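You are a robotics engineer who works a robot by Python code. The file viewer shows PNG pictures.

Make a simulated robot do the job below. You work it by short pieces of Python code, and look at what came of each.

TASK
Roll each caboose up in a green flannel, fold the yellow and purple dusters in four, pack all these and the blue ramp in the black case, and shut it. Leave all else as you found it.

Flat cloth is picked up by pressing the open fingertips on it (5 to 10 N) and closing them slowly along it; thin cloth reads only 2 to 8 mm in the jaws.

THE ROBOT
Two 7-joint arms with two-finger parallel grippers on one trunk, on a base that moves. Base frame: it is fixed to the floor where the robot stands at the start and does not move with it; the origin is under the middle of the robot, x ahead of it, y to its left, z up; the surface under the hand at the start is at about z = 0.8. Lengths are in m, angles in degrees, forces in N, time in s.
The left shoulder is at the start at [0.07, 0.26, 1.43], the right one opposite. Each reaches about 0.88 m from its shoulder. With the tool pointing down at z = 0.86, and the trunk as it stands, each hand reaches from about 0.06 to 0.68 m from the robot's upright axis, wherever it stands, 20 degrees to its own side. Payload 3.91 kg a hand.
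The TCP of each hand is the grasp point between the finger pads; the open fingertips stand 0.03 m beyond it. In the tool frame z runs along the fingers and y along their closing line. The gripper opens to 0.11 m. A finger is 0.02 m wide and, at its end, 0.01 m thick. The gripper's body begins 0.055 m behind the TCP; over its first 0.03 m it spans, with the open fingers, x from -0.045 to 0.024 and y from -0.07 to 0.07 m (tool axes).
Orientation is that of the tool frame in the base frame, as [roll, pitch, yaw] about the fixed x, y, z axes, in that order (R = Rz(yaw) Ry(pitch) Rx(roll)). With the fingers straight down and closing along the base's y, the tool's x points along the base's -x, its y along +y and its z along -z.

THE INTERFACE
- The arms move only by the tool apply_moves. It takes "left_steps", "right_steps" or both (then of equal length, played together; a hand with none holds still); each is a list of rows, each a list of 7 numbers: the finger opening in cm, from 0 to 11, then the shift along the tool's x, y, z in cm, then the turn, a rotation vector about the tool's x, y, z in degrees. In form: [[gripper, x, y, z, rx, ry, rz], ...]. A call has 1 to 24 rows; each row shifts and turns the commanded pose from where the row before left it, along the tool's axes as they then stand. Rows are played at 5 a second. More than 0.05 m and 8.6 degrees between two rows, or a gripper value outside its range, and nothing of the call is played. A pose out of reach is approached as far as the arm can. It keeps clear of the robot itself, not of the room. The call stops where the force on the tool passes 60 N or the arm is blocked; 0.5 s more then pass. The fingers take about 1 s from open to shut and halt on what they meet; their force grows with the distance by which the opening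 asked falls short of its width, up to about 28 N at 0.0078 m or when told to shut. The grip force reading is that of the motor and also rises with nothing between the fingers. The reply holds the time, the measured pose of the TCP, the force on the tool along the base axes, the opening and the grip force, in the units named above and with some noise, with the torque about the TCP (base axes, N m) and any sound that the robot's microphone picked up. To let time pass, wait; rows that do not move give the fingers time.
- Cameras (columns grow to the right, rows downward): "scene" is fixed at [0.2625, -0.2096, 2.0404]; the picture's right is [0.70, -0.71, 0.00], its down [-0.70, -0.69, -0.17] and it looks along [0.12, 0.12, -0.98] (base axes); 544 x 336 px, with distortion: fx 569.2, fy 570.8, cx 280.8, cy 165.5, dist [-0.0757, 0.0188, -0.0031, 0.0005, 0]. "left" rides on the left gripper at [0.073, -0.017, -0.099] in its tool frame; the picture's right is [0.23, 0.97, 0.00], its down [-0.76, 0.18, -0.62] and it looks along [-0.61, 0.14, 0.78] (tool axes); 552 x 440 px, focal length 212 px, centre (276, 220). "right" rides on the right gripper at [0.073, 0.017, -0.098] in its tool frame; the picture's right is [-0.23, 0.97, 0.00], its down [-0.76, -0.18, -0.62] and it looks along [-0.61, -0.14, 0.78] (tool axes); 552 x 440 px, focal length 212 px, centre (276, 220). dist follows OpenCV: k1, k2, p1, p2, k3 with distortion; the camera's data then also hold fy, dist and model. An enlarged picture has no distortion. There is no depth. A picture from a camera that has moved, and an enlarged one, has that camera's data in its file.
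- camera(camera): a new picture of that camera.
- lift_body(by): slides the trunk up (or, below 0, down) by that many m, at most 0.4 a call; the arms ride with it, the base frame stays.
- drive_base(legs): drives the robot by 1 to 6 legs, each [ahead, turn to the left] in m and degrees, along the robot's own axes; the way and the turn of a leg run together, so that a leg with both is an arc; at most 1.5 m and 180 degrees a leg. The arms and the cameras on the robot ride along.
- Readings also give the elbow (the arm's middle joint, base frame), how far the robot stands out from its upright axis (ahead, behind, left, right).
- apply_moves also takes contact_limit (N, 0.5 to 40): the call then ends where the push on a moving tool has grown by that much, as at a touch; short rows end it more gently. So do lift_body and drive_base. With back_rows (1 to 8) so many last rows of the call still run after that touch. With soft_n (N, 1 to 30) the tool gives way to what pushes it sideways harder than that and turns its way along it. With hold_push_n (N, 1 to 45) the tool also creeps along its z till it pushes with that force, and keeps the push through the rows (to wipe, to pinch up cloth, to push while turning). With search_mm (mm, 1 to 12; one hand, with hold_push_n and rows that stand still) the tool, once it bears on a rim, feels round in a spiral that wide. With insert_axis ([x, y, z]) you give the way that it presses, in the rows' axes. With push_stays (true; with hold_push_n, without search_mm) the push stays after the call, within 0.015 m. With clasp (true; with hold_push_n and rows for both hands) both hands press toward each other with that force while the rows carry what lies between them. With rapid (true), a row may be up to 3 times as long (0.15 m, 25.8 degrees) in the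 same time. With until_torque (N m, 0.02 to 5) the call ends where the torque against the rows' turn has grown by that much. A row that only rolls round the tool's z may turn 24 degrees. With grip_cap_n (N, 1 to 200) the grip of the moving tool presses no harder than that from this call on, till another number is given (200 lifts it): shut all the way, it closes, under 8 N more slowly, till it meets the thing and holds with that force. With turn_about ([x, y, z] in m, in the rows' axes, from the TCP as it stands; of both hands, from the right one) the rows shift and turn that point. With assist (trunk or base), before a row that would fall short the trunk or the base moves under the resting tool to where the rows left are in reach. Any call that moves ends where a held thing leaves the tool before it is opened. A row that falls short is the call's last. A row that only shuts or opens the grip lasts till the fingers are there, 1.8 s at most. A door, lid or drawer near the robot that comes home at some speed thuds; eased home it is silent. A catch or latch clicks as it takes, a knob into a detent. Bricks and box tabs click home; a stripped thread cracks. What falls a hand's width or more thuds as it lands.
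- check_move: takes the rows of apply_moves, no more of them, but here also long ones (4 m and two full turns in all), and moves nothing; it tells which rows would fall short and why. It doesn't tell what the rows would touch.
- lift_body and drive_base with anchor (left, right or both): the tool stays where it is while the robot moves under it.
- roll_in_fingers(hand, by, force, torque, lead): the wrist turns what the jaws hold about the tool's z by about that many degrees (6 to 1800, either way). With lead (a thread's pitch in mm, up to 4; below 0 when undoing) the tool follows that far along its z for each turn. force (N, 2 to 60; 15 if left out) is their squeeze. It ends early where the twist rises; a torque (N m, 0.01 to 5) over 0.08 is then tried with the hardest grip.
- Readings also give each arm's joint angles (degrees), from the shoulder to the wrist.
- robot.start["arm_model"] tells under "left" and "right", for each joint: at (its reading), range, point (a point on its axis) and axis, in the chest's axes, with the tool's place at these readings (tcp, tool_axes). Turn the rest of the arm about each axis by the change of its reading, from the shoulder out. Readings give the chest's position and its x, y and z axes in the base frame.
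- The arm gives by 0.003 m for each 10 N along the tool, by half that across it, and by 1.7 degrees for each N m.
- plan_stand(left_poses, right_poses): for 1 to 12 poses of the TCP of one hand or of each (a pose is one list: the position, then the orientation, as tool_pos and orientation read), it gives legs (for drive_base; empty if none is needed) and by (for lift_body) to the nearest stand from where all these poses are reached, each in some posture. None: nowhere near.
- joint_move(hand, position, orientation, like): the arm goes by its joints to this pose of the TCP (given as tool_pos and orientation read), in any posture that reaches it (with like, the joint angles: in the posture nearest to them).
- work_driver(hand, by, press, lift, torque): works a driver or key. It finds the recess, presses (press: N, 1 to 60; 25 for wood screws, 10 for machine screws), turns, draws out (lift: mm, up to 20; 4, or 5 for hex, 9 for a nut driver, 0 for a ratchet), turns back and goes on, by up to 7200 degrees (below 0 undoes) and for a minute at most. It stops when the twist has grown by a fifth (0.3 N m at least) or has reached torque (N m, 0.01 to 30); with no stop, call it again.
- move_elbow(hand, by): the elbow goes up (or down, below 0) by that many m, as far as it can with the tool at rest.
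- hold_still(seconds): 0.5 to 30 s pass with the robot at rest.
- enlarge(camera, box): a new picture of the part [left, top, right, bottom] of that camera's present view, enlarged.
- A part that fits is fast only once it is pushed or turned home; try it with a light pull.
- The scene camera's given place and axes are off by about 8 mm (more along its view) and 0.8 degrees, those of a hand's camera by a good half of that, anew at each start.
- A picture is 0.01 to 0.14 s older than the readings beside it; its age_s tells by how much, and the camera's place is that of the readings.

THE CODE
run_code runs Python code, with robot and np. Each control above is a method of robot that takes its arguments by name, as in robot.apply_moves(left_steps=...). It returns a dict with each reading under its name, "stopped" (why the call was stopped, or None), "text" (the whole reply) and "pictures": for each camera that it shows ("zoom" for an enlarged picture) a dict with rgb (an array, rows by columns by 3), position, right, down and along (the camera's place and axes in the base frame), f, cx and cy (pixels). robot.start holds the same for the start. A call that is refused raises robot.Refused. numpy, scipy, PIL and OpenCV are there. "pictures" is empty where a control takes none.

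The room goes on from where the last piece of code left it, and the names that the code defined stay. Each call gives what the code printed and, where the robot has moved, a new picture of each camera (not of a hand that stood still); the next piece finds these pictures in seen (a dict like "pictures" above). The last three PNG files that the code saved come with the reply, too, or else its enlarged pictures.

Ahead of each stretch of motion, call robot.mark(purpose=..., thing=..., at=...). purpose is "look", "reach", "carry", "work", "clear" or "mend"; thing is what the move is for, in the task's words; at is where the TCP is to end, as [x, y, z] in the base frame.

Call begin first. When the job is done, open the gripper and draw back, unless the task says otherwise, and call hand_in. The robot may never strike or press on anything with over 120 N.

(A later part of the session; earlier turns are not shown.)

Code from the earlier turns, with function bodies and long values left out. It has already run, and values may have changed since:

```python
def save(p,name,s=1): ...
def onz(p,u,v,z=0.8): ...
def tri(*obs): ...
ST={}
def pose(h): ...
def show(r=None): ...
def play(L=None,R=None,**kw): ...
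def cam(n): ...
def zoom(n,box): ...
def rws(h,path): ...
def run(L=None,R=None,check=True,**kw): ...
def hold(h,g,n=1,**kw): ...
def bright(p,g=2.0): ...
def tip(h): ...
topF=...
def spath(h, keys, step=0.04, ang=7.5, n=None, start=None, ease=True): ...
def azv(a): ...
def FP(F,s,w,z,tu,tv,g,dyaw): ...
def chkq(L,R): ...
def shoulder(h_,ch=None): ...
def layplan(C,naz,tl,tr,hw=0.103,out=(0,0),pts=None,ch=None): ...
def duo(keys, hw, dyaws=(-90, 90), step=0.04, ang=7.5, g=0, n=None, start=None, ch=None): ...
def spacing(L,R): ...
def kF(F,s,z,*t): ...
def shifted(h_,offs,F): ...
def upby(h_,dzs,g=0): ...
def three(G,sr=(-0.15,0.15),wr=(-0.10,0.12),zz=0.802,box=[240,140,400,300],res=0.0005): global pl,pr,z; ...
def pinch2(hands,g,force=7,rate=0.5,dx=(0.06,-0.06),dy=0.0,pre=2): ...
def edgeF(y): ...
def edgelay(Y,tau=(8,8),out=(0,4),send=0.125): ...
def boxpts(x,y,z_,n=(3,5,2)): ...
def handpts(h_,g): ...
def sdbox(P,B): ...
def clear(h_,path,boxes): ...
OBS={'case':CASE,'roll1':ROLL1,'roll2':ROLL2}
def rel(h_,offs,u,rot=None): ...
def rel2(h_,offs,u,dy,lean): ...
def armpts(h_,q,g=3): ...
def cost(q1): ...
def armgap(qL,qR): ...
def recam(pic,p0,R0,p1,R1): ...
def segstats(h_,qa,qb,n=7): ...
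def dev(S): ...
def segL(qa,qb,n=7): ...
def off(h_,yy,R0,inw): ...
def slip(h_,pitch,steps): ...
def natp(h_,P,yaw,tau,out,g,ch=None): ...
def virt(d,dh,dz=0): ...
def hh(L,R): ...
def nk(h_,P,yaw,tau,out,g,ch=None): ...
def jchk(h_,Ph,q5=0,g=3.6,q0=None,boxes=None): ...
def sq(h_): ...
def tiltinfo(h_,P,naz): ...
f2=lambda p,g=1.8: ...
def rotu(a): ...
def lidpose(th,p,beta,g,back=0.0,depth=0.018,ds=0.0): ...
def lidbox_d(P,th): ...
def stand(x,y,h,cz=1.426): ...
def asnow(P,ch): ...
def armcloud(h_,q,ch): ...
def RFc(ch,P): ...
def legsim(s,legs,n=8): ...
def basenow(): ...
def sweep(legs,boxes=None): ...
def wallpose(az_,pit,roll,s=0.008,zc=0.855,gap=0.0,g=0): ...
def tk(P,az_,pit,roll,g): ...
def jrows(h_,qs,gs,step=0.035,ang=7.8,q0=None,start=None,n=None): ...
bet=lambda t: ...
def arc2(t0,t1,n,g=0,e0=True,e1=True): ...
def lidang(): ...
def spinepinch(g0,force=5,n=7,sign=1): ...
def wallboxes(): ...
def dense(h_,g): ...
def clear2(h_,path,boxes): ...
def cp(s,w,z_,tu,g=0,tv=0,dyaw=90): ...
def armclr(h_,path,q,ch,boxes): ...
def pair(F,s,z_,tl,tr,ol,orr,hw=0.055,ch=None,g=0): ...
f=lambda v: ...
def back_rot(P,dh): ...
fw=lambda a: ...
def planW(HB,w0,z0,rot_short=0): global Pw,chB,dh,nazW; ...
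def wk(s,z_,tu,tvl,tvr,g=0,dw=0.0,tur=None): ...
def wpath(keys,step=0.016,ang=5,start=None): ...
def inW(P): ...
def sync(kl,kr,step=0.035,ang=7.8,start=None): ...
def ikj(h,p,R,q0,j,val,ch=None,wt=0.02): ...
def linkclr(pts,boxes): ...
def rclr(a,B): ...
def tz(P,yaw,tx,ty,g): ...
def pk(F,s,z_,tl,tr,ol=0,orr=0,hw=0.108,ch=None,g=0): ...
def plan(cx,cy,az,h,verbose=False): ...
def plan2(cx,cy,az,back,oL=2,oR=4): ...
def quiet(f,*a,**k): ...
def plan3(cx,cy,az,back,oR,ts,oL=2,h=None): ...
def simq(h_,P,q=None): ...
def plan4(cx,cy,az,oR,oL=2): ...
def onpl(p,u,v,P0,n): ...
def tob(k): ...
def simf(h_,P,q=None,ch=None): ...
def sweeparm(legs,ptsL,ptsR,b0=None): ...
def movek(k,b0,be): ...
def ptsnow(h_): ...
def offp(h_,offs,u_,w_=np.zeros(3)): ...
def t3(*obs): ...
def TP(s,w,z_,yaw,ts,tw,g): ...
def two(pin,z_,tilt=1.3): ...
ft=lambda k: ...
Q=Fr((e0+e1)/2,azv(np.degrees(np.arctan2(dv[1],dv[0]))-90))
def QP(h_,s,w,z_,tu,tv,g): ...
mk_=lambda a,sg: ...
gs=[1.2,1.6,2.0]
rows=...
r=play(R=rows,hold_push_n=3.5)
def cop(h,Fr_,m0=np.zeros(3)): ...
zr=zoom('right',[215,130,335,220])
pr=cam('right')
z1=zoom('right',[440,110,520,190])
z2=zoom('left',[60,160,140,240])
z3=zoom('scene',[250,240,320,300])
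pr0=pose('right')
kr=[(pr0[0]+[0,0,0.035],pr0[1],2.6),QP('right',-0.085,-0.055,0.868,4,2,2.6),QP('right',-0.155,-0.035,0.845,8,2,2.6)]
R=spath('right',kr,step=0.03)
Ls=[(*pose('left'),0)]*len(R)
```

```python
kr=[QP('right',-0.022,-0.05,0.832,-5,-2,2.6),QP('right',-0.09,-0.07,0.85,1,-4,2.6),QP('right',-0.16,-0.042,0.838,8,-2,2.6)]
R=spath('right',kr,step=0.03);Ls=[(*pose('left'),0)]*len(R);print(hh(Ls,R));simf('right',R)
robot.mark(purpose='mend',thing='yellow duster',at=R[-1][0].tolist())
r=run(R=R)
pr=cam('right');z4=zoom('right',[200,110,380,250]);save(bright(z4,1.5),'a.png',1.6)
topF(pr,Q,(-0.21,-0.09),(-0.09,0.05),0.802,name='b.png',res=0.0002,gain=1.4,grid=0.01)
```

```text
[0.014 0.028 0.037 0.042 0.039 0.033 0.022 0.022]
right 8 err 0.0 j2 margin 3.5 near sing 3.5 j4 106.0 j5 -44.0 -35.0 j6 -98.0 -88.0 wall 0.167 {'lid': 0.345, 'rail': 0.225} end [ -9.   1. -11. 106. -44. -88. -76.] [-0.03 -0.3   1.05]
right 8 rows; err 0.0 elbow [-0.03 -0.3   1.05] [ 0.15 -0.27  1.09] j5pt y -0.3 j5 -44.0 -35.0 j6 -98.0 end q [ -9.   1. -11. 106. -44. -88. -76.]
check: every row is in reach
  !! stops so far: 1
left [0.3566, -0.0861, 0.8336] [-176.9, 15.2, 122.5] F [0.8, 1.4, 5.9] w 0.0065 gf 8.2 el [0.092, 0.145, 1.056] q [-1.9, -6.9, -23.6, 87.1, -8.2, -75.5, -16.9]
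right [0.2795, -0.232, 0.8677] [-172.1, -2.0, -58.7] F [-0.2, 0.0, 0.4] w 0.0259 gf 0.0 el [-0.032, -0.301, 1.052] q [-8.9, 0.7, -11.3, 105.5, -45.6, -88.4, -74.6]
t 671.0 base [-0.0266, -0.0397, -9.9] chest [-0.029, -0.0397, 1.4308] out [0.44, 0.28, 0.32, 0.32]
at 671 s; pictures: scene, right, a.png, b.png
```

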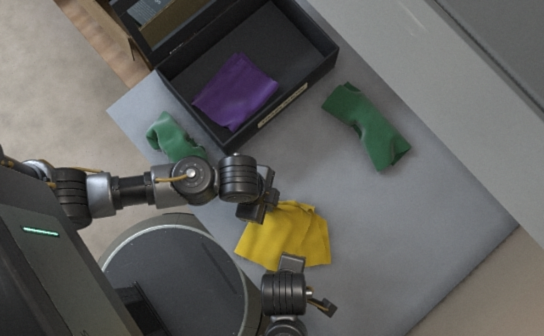

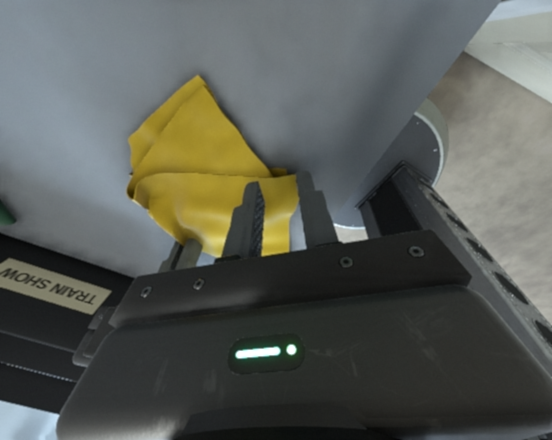

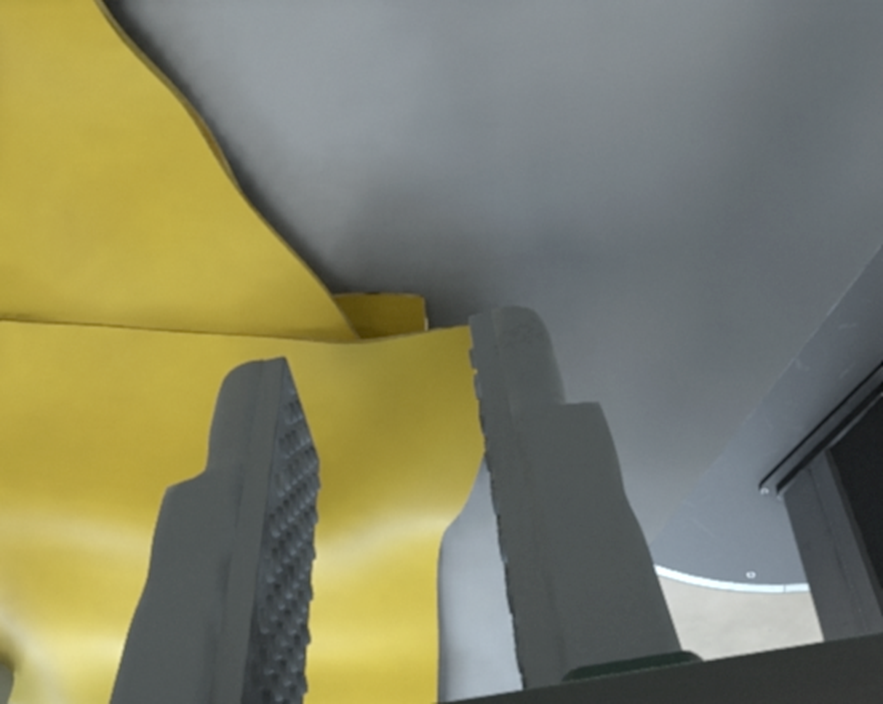

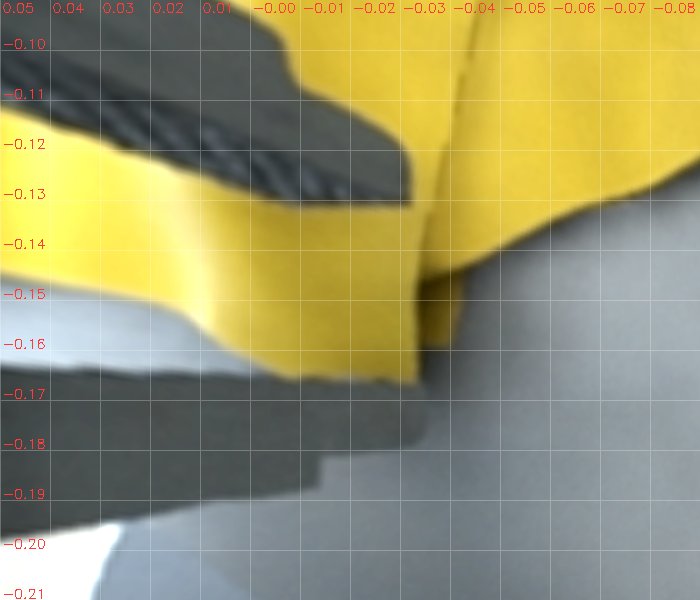

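```python
def fing(h_,F_,s,w,z_,tu,tv,g,side):
    # pose whose fingertip on the given side (-1: toward -s) has its middle at (s,w,z)
    k=FP(F_,s,w,z_,tu,tv,g,-90 if h_=='left' else 90);y=k[1][:,1];y=y*np.sign(y@azv(F_.az))
    return (k[0]-side*(g/200+0.005)*y,k[1],g)
kk=fing('right',Q,-0.1625,-0.025,0.8065,12,0,2.6,-1);R=spath('right',[kk],step=0.015);print(hh([(*pose('left'),0)]*len(R),R));simf('right',R)
r=run(R=R)
r=hold('right',2.6,5,hold_push_n=4);cop('right',Q)
z0=tip('right')[2];p_,R_=pose('right')
PR=[(p_-azv(Q.az)*d-azv(Q.az+90)*d*0.25,R_,2.6) for d in(0.004,0.010,0.016,0.022,0.028,0.032)]
if ST['right_contact_force'][2]>2:
    r=play(R=rws('right',PR),hold_push_n=3.5);show(r);cop('right',Q)
pr=cam('right');z4=zoom('right',[200,110,380,250]);save(bright(z4,1.5),'a.png',1.6)
topF(pr,Q,(-0.22,-0.10),(-0.09,0.05),0.802,name='b.png',res=0.0002,gain=1.4,grid=0.01)
```

```text
[0.02  0.019 0.012 0.01 ]
right 4 err 0.0 j2 margin 8.9 near sing 8.9 j4 105.0 j5 -45.0 -39.0 j6 -86.0 -77.0 wall 0.129 {'lid': 0.454, 'rail': 0.361} end [ -7.   7. -22. 100. -39. -77. -70.] [-0.03 -0.34  1.05]
right 4 rows; err 0.0 elbow [-0.03 -0.34  1.05] [-0.03 -0.31  1.05] j5pt y -0.3 j5 -45.0 -39.0 j6 -86.0 end q [ -7.   7. -22. 100. -39. -77. -70.]
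check: every row is in reach
  !! stops so far: 1
left [0.3566, -0.0861, 0.8336] [-176.9, 15.2, 122.5] F [1.1, 1.0, 5.8] w 0.0065 gf 8.6 el [0.092, 0.145, 1.056] q [-1.9, -6.9, -23.6, 87.1, -8.2, -75.5, -16.9]
right [0.2826, -0.2117, 0.8394] [-167.9, -0.2, -58.1] F [0.1, -0.3, 0.7] w 0.0259 gf 0.1 el [-0.025, -0.345, 1.054] q [-6.5, 7.9, -22.6, 100.3, -39.0, -76.8, -69.0]
t 672.3 base [-0.0266, -0.0397, -9.9] chest [-0.0289, -0.0397, 1.4308] out [0.44, 0.28, 0.32, 0.37]
  !! stops so far: 1
right F [-0.3  0.1  1.1] cop s -0.0075 [array([-0.1268, -0.0247,  0.8107]), array([-0.1619, -0.0248,  0.8032])]
at 674 s; pictures: scene, right, a.png, b.png
```

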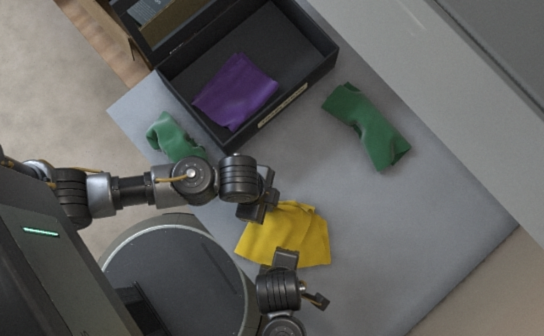

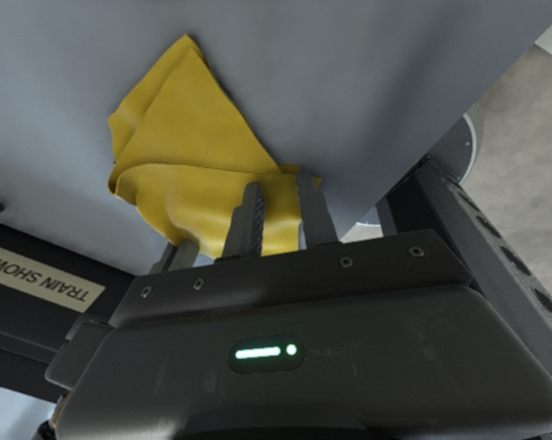

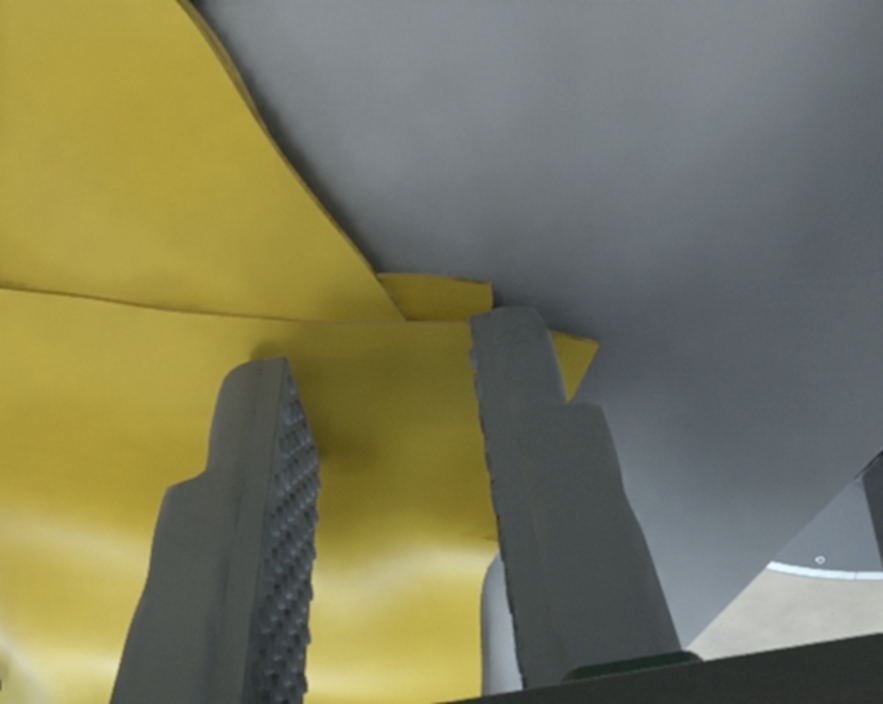

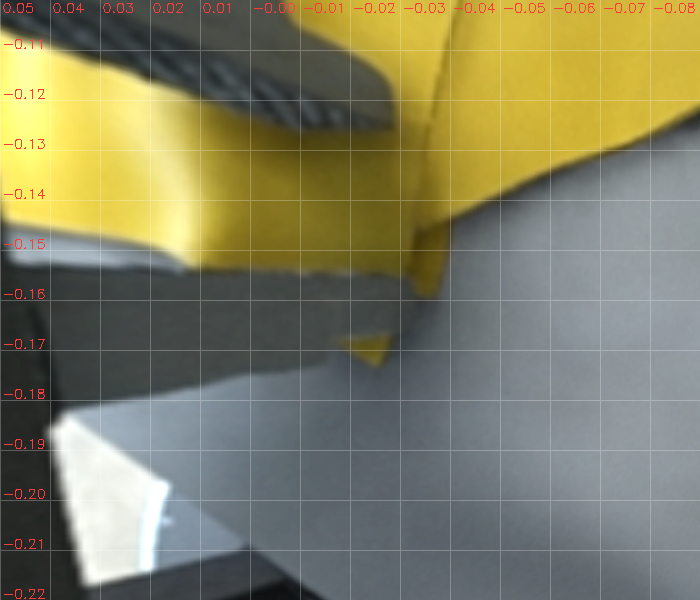

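```python
p_,R_=pose('right')
PR=[(p_-azv(Q.az)*d-azv(Q.az+90)*d*0.25,R_,2.6) for d in(0.001,0.0015,0.0015,0.0015,0.0015,0.005,0.011,0.017,0.023,0.029,0.032)]
r=play(R=rws('right',PR),hold_push_n=4);show(r);cop('right',Q)
pr=cam('right');z4=zoom('right',[180,110,380,250]);save(bright(z4,1.5),'a.png',1.6)
topF(pr,Q,(-0.22,-0.10),(-0.09,0.05),0.802,name='b.png',res=0.0002,gain=1.4,grid=0.01)
```

```text
!! stops so far: 1
left [0.3564, -0.0862, 0.8336] [-176.9, 15.2, 122.5] F [0.2, -0.5, 5.8] w 0.0065 gf 8.8 el [0.091, 0.145, 1.056] q [-1.9, -6.9, -23.6, 87.1, -8.3, -75.4, -16.9]
right [0.2611, -0.2328, 0.8353] [-167.7, -0.1, -58.1] F [2.6, 2.4, 8.5] w 0.025 gf 0.1 el [-0.049, -0.357, 1.057] q [-9.8, 10.1, -19.6, 102.6, -41.5, -74.5, -68.7]
t 676.1 base [-0.0266, -0.0398, -9.9] chest [-0.0291, -0.039, 1.4308] out [0.44, 0.28, 0.32, 0.38]
right F [2.6 2.4 8.5] cop s -0.0238 [array([-0.1567, -0.0317,  0.8097]), array([-0.1909, -0.0318,  0.8023])]
at 676 s; pictures: scene, right, a.png, b.png
```

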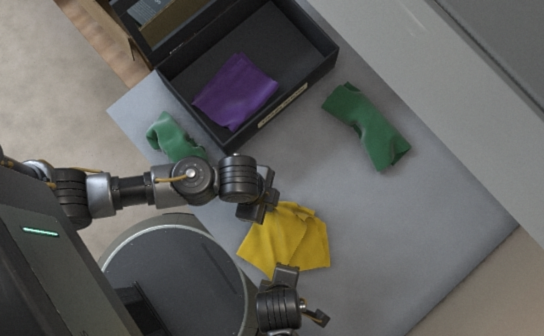

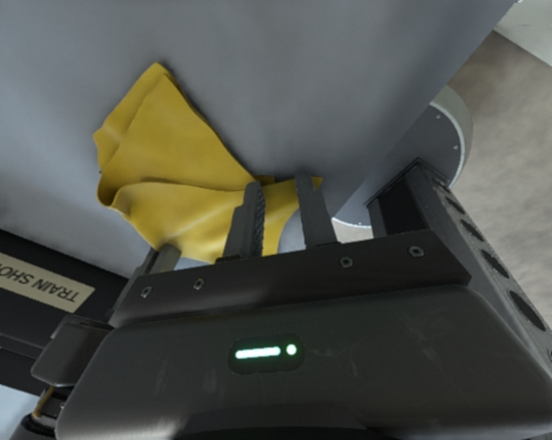

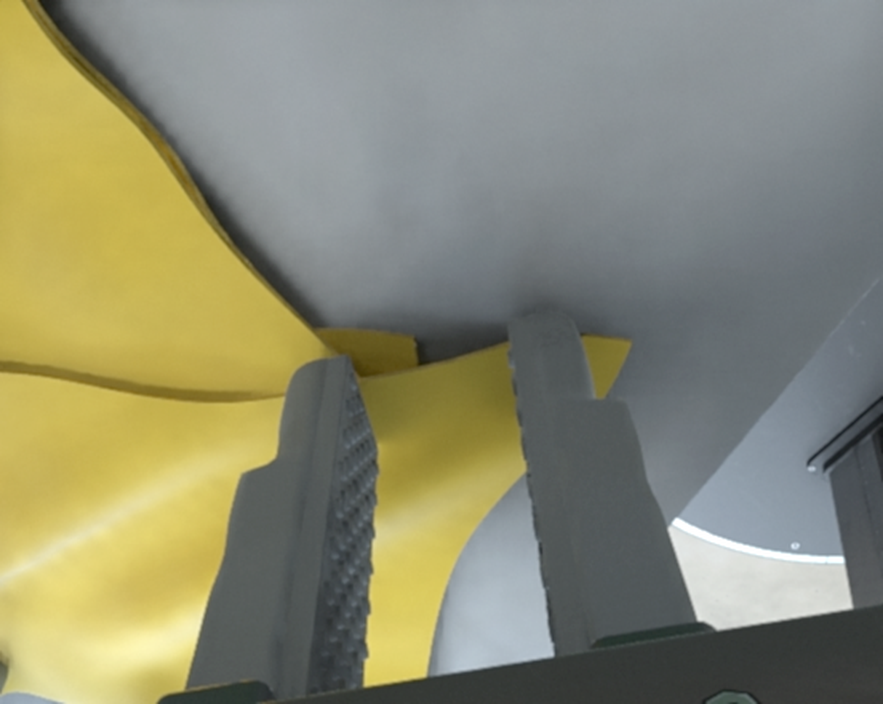

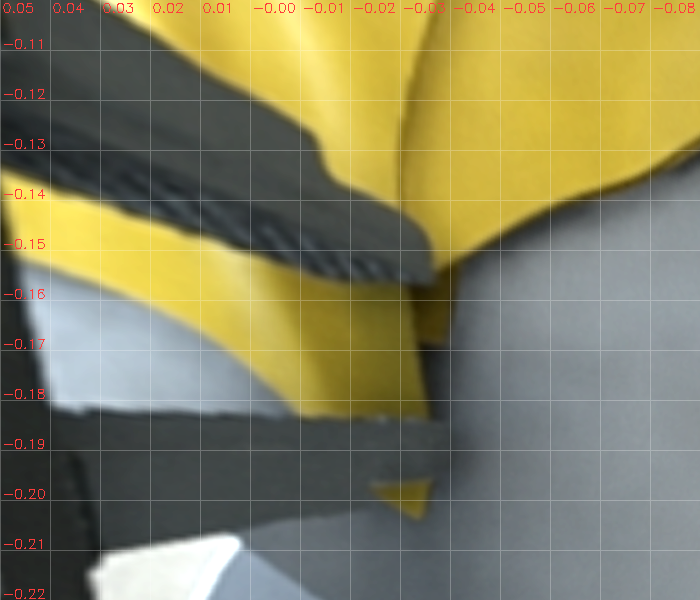

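```python
pl0=pose('left');pr0=pose('right')
kl=[(pl0[0]+[0,0,0.002],pl0[1],2.2),(pl0[0]+[0,0,0.02],pl0[1],2.4),QP('left',0.02,0.06,0.865,2,-22,3)]
kr=[(pr0[0]+[0,0,0.002],pr0[1],2.6),QP('right',-0.181,-0.029,0.809,6,0,2.4),QP('right',-0.1825,-0.028,0.806,1.5,0,2.3)]
L,R=sync(kl,kr,step=0.018,ang=6);print(hh(L,R));simf('left',L);simf('right',R);clear('left',L,OBS)
r=run(L,R)
pr=cam('right');z4=zoom('right',[200,120,360,230]);save(bright(z4,1.5),'a.png',1.6)
topF(pr,Q,(-0.22,-0.12),(-0.08,0.03),0.802,name='b.png',res=0.0002,gain=1.4,grid=0.01);cop('right',Q)
```

```text
[0.035 0.034 0.034 0.038 0.051 0.069 0.079]
left 7 err 0.0 j2 margin -0.0 near sing None j4 103.0 j5 -14.0 -8.0 j6 -79.0 -76.0 wall 0.618 {'lid': 0.169, 'rail': 0.295} end [ -7.  -7. -15. 103. -14. -78. -22.] [0.06 0.16 1.06]
right 7 err 0.0 j2 margin 8.6 near sing 8.6 j4 103.0 j5 -47.0 -42.0 j6 -89.0 -75.0 wall 0.114 {'lid': 0.454, 'rail': 0.373} end [ -8.   2. -13.  99. -46. -89. -72.] [-0.03 -0.31  1.05]
left {'case': (0.022, 7), 'roll1': (0.159, 1), 'roll2': (0.053, 1), 'wall': 0.336, 'minz': 0.8019}
left 7 rows; err 0.0 elbow [0.06 0.14 1.05] [0.09 0.16 1.06] j5pt y 0.01 j5 -14.0 -8.0 j6 -79.0 end q [ -7.  -7. -15. 103. -14. -78. -22.]
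right 7 rows; err 0.0 elbow [-0.05 -0.35  1.05] [-0.03 -0.31  1.06] j5pt y -0.32 j5 -47.0 -42.0 j6 -89.0 end q [ -8.   2. -13.  99. -46. -89. -72.]
check: every row is in reach
  !! stops so far: 1
left [0.3763, -0.0409, 0.8914] [177.9, 21.8, 120.8] F [0.6, 0.5, 0.4] w 0.0293 gf 0.1 el [0.059, 0.156, 1.055] q [-7.3, -6.7, -14.4, 103.1, -14.7, -78.4, -21.7]
right [0.2561, -0.2332, 0.834] [-178.6, 0.2, -58.1] F [0.0, 0.4, 1.4] w 0.0228 gf 0.4 el [-0.028, -0.308, 1.052] q [-8.1, 1.6, -12.7, 98.8, -48.4, -89.2, -70.7]
t 678.9 base [-0.0266, -0.0397, -9.9] chest [-0.0285, -0.04, 1.4308] out [0.44, 0.28, 0.32, 0.32]
right F [0.  0.4 1.4] cop s 0.0266 [array([-0.1676, -0.0293,  0.8044]), array([-0.2004, -0.0294,  0.8036])]
at 679 s; pictures: scene, right, left, a.png, b.png
```

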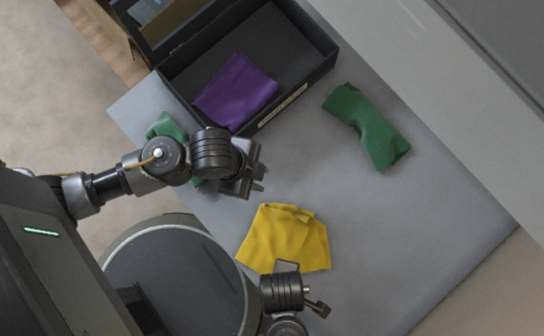

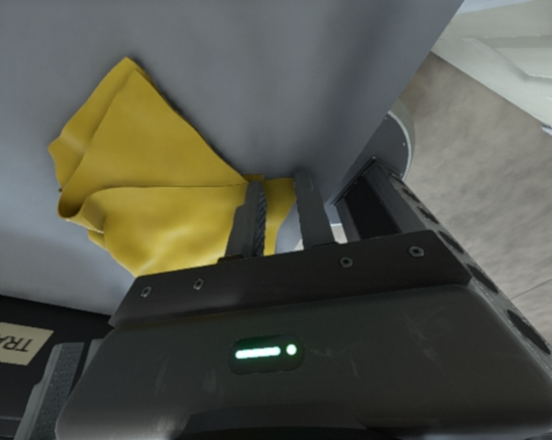

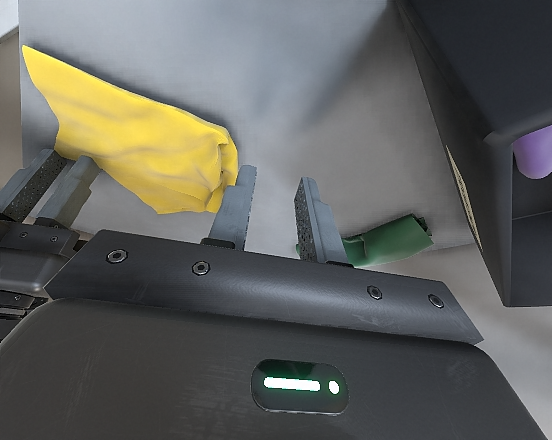

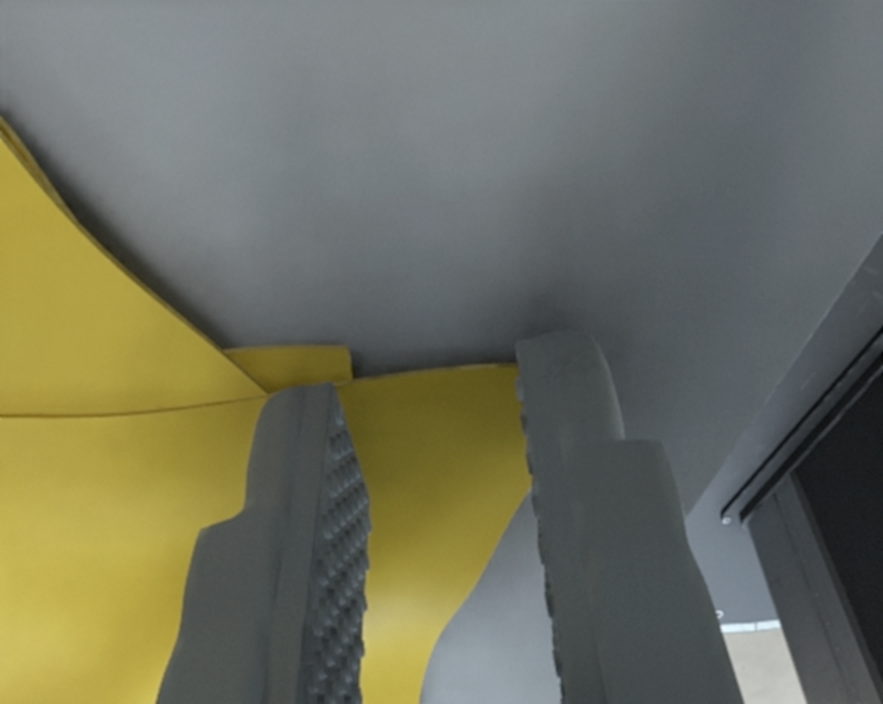

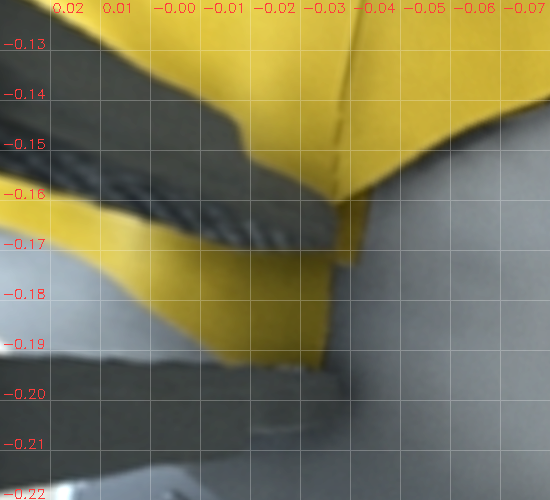

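```python
a=rws('right',[QP('right',-0.1845,-0.0255,0.8045,4,0,2.3)])
r=play(R=a+[[2.3,0,0,0,0,0,0]]*4,hold_push_n=6);cop('right',Q)
print(pose('right')[1][:,1]@azv(Q.az))
g=2.3;n=6;gs=[round(g-g/n*i,3) for i in range(1,n)]+[0.0]
rows=[[g,0,0,0,0,0,0]]+[[x,0,-(g-0.3)/2/(n-1) if i>0 else 0,0,0,0,0] for i,x in enumerate(gs)]+[[0,0,0,0,0,0,0]]
r=play(R=rows,hold_push_n=6.5);show(r);cop('right',Q)
z4=zoom('right',[200,120,360,230]);save(bright(z4,1.5),'a.png',1.6)
```

```text
!! stops so far: 1
right F [-0.9 -0.7  6.7] cop s 0.0039 [array([-0.1673, -0.026 ,  0.8036]), array([-0.2   , -0.0261,  0.8014])]
-0.997801071003111
  !! stops so far: 1
left [0.3762, -0.0402, 0.8914] [177.9, 21.7, 120.8] F [0.4, 0.7, 0.2] w 0.0293 gf 0.0 el [0.059, 0.157, 1.055] q [-7.3, -6.7, -14.4, 103.1, -14.7, -78.4, -21.7]
right [0.2609, -0.2255, 0.8331] [-176.0, -0.2, -58.4] F [-0.2, -0.7, 7.2] w 0.0 gf 1.5 el [-0.027, -0.322, 1.052] q [-7.4, 4.1, -16.7, 98.9, -46.7, -85.5, -67.8]
t 682.4 base [-0.0267, -0.0397, -9.9] chest [-0.0289, -0.0395, 1.4308] out [0.44, 0.28, 0.32, 0.34]
right F [-0.2 -0.7  7.2] cop s 0.0021 [array([-0.1695, -0.0255,  0.8035]), array([-0.1795, -0.0255,  0.8028])]
at 682 s; pictures: scene, right, a.png
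```

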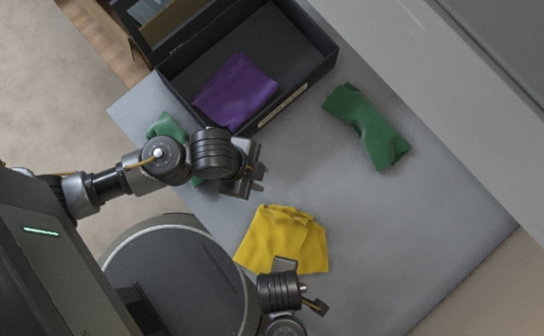

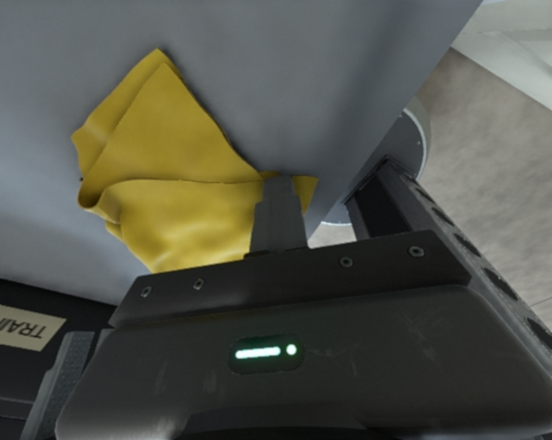

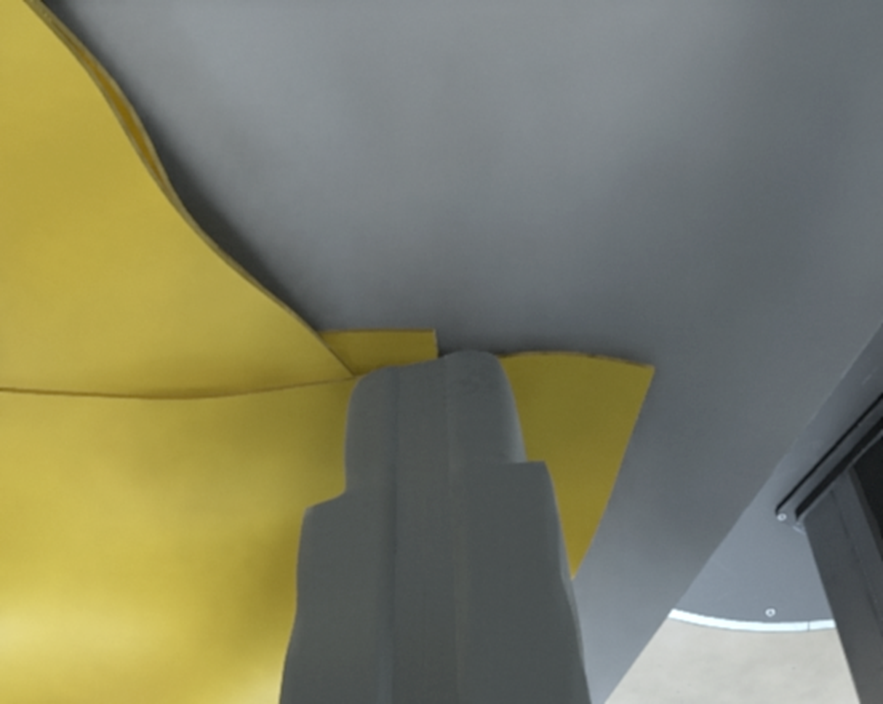

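```python
def inner_at(s,w,z_,tu,g):
    # right hand; the inner edge of the far (+s) fingertip at (s,w,z)
    k=FP(Q,s,w,z_,tu,0,g,90);y=k[1][:,1];y=y*np.sign(y@azv(Q.az));return (k[0]-g/200*y,k[1],g)
s0,w0=-0.1745,-0.0265
PR=[inner_at(s0,w0,0.807,4,0.8),inner_at(s0,w0,0.8075,4.5,1.8),inner_at(s0,w0,0.807,4.8,2.2),inner_at(s0,w0,0.8045,4.8,2.2)]
r=run(R=PR)
r=hold('right',2.2,5,hold_push_n=5.5);cop('right',Q)
p_,R_=pose('right');y=R_[:,1]*np.sign(R_[:,1]@azv(Q.az));e=Q.loc(p_+0.03*R_[:,2]+ST['right_width']/2*y);print(e)
gs=[1.85,1.5,1.15,0.8,0.45,0.1];tilt=lambda g:np.degrees(np.arcsin(2.65/(g*10+9.5)))
PR=[];gl=2.2
for g in gs+[0.0]:
    k=inner_at(e[0],e[1],e[2],min(tilt(gl),12),gl);PR.append((k[0],k[1],g));gl=g
PR=[(p_,R_,2.2)]+PR+[PR[-1]]
r=play(R=rws('right',PR),hold_push_n=6);show(r);cop('right',Q)
z4=zoom('right',[200,120,360,230]);save(bright(z4,1.5),'a.png',1.6)
```

```text
right 4 rows; err 0.0 elbow [-0.04 -0.32  1.05] [-0.03 -0.32  1.05] j5pt y -0.3 j5 -48.0 -47.0 j6 -86.0 end q [ -9.   5. -15. 101. -47. -84. -69.]
check: every row is in reach
  !! stops so far: 1
left [0.3766, -0.0404, 0.8913] [177.9, 21.7, 120.8] F [0.4, 0.4, 0.4] w 0.0293 gf 0.0 el [0.059, 0.156, 1.055] q [-7.3, -6.7, -14.4, 103.1, -14.7, -78.4, -21.7]
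right [0.2526, -0.2322, 0.8324] [-175.3, 0.0, -58.4] F [-0.1, -0.3, 2.5] w 0.0223 gf 0.0 el [-0.038, -0.326, 1.053] q [-9.1, 4.8, -15.4, 100.4, -47.4, -84.3, -68.2]
t 683.4 base [-0.0266, -0.0398, -9.9] chest [-0.0282, -0.0395, 1.4308] out [0.44, 0.28, 0.32, 0.34]
  !! stops so far: 1
right F [-0.2 -0.4  7. ] cop s -0.0034 [array([-0.1689, -0.0267,  0.8036]), array([-0.2011, -0.0266,  0.801 ])]
[-0.1739 -0.0267  0.8032]
  !! stops so far: 1
left [0.3762, -0.0404, 0.8914] [177.9, 21.7, 120.8] F [0.5, 0.3, 0.3] w 0.0293 gf 0.1 el [0.059, 0.156, 1.055] q [-7.3, -6.7, -14.4, 103.1, -14.7, -78.4, -21.7]
right [0.2576, -0.2291, 0.8317] [-168.3, 0.1, -58.0] F [-0.6, -0.9, 4.8] w 0.0 gf 22.2 el [-0.045, -0.364, 1.057] q [-9.0, 11.1, -21.9, 102.0, -41.9, -74.3, -66.0]
t 686.7 base [-0.0266, -0.0397, -9.9] chest [-0.0288, -0.0396, 1.4308] out [0.44, 0.28, 0.32, 0.39]
right F [-0.6 -0.9  4.8] cop s -0.0043 [array([-0.1703, -0.0266,  0.8033]), array([-0.1801, -0.0267,  0.8013])]
at 687 s; pictures: scene, right, a.png
```

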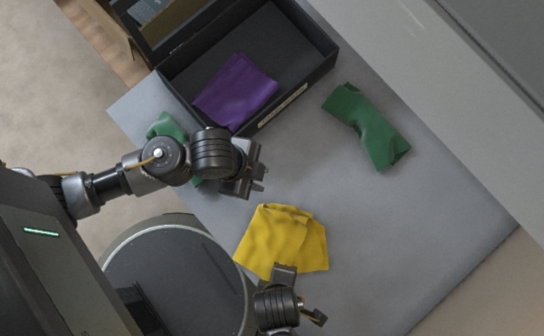

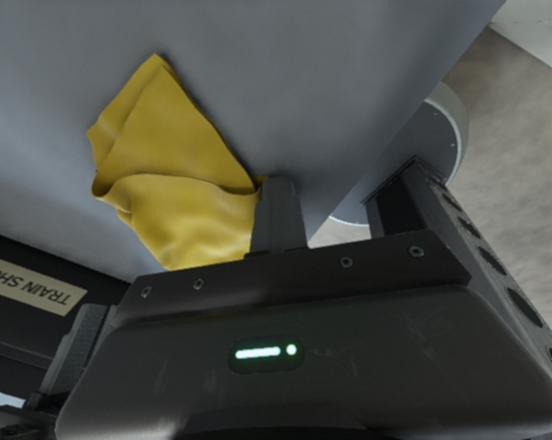

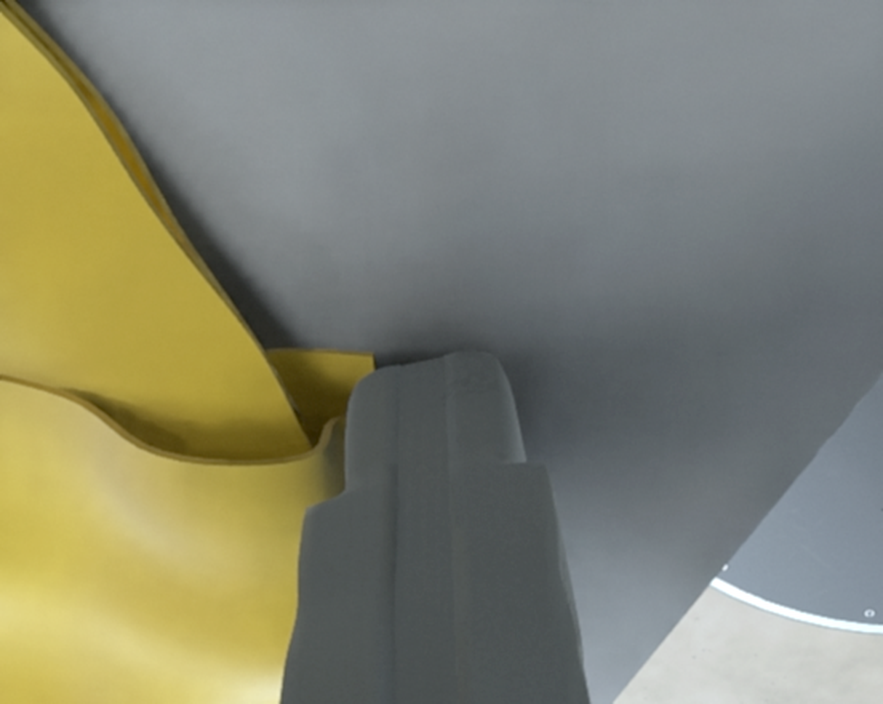

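```python
PR=spath('right',[QP('right',-0.177,-0.027,0.822,9,0,1.5),QP('right',-0.165,-0.027,0.836,6,0,4.0)],step=0.014)
r=run(R=PR)
pr=cam('right');z4=zoom('right',[170,120,360,250]);save(bright(z4,1.5),'a.png',1.6)
topF(pr,Q,(-0.22,-0.09),(-0.08,0.05),0.803,name='b.png',res=0.0002,gain=1.4,grid=0.01)
z5=zoom('left',[20,90,160,210]);save(bright(z5,1.1),'c.png',1.3)
```

```text
right 4 rows; err 0.0 elbow [-0.05 -0.35  1.05] [-0.03 -0.28  1.06] j5pt y -0.31 j5 -51.0 -46.0 j6 -91.0 end q [-10.  -3.  -8. 105. -51. -91. -74.]
check: every row is in reach
  !! stops so far: 1
left [0.3767, -0.0404, 0.8912] [177.9, 21.7, 120.8] F [0.1, 0.3, 0.2] w 0.0293 gf 0.1 el [0.059, 0.157, 1.055] q [-7.3, -6.7, -14.4, 103.1, -14.7, -78.4, -21.7]
right [0.2692, -0.2218, 0.8648] [-173.8, 0.0, -58.3] F [0.0, -0.2, 0.5] w 0.0406 gf 0.1 el [-0.03, -0.278, 1.053] q [-9.3, -3.2, -6.9, 104.4, -54.8, -90.8, -70.9]
t 687.8 base [-0.0266, -0.0397, -9.9] chest [-0.0282, -0.0397, 1.4308] out [0.44, 0.28, 0.32, 0.32]
at 688 s; pictures: scene, right, a.png, b.png, c.png
```

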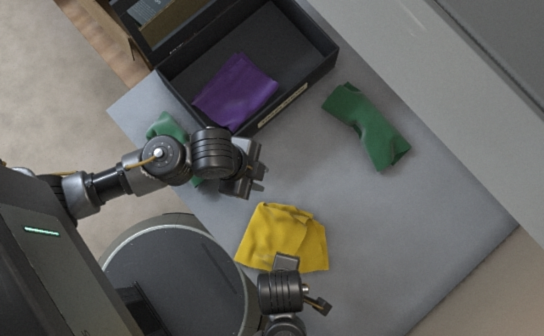

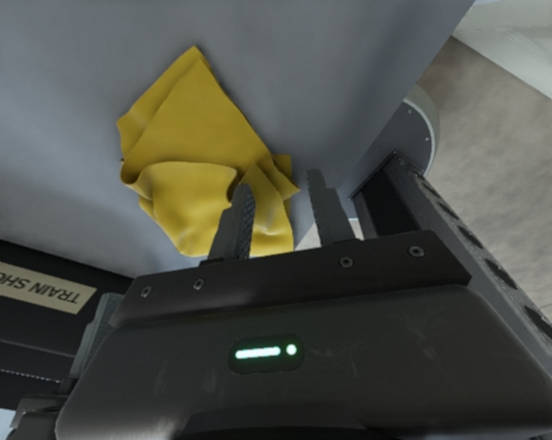

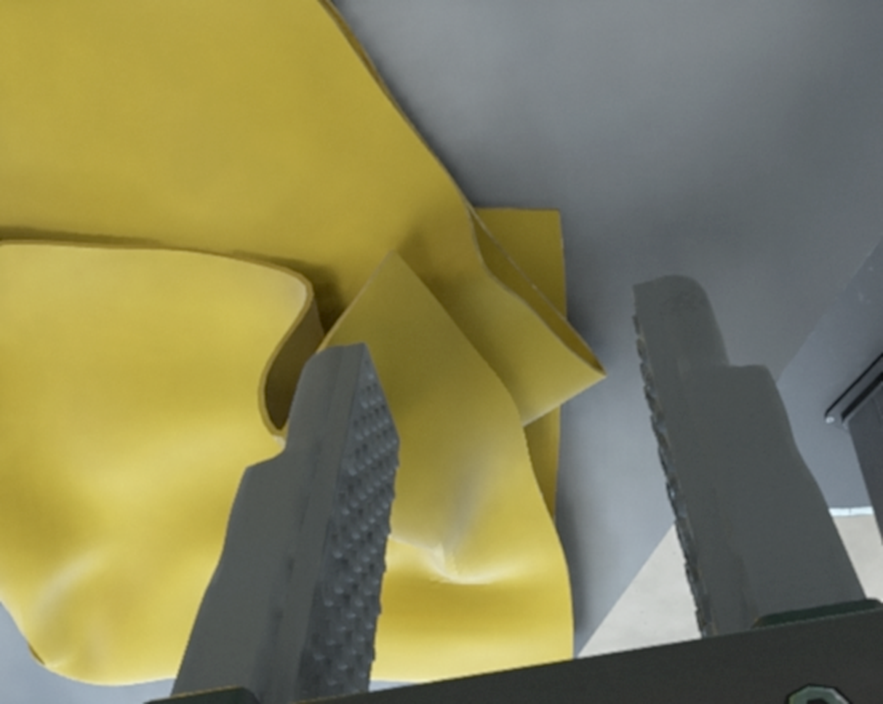

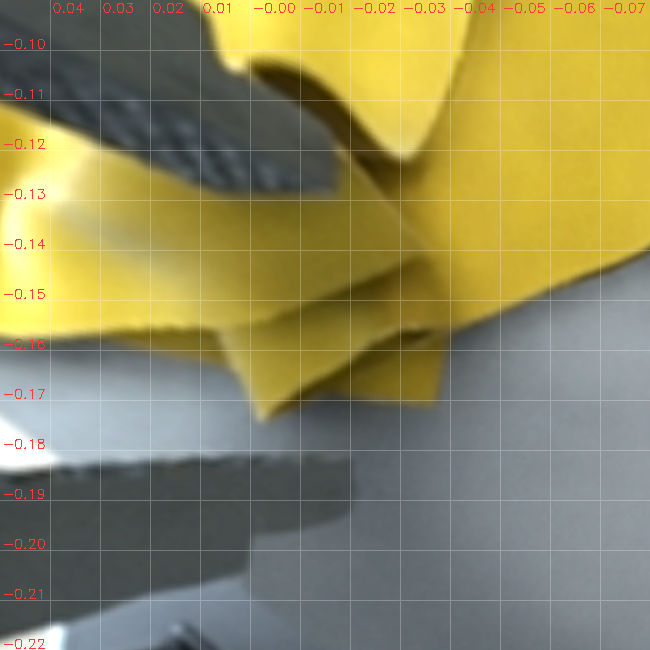

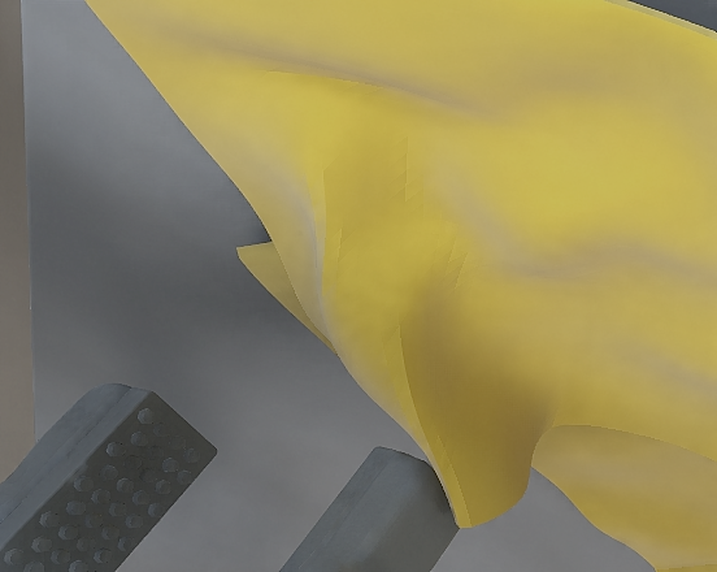

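```python
X,res=tri((z4,287/1.6,445/1.6),(z5,467/1.3,527/1.3));print(Q.loc(X),res)
X2,res=tri((z4,603/1.6,377/1.6),(z5,237/1.3,248/1.3));print('M',Q.loc(X2),res)
for zz in(0.806,0.815,0.825):print(zz,Q.loc(onz(z4,393/1.6,252/1.6,zz)),Q.loc(onz(z4,445/1.6,580/1.6,zz)),Q.loc(onz(z4,310/1.6,285/1.6,zz)))
cop('right',Q)
```

```text
[-0.1262 -0.0245  0.8462] [0.0012, 0.0012]
M [-0.1738 -0.0023  0.8042] [0.0, 0.0]
0.806 [-0.1411 -0.0355  0.806 ] [-0.1294  0.0451  0.806 ] [-0.1237 -0.032   0.806 ]
0.815 [-0.1439 -0.0393  0.815 ] [-0.1329  0.0369  0.815 ] [-0.1275 -0.036   0.815 ]
0.825 [-0.1471 -0.0435  0.825 ] [-0.1367  0.0278  0.825 ] [-0.1317 -0.0404  0.825 ]
right F [ 0.  -0.2  0.5] cop s 0.0411 [array([-0.1392, -0.0267,  0.8377]), array([-0.1895, -0.0266,  0.8322])]
at 688 s; pictures: none, as the robot has not moved
```

```python
PR=spath('right',[QP('right',-0.172,-0.03,0.848,8,-2,4.2),QP('right',-0.15,-0.03,0.866,9,-3,5.5),QP('right',-0.135,-0.027,0.862,9,-3,6)],step=0.018);simf('right',PR);print(hh([(*pose('left'),3)]*len(PR),PR))
r=run(R=PR)
pr=cam('right');z4=zoom('right',[190,130,370,260]);save(bright(z4,1.5),'a.png',1.6)
z5=zoom('left',[20,90,160,210]);save(bright(z5,1.1),'c.png',1.3)
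```

```text
right 5 err 0.0 j2 margin 2.3 near sing 2.3 j4 110.0 j5 -55.0 -54.0 j6 -93.0 -91.0 wall 0.189 {'lid': 0.432, 'rail': 0.343} end [ -7.  -3. -12. 107. -54. -93. -67.] [-0.02 -0.28  1.05]
[0.07  0.068 0.055 0.043 0.038]
right 5 rows; err 0.0 elbow [-0.04 -0.28  1.05] [-0.02 -0.27  1.05] j5pt y -0.3 j5 -55.0 -54.0 j6 -93.0 end q [ -7.  -3. -12. 107. -54. -93. -67.]
check: every row is in reach
  !! stops so far: 1
left [0.3765, -0.0406, 0.8912] [177.9, 21.7, 120.8] F [0.3, 0.6, 0.4] w 0.0293 gf 0.0 el [0.059, 0.157, 1.055] q [-7.3, -6.7, -14.4, 103.1, -14.7, -78.4, -21.7]
right [0.2922, -0.2071, 0.8913] [-171.2, -2.7, -58.8] F [0.0, 0.0, 0.4] w 0.0583 gf 0.0 el [-0.015, -0.277, 1.053] q [-7.0, -3.5, -10.8, 107.0, -54.2, -93.1, -67.4]
t 689.2 base [-0.0266, -0.0397, -9.9] chest [-0.0283, -0.0401, 1.4308] out [0.44, 0.28, 0.32, 0.32]
at 689 s; pictures: scene, right, a.png, c.png
```

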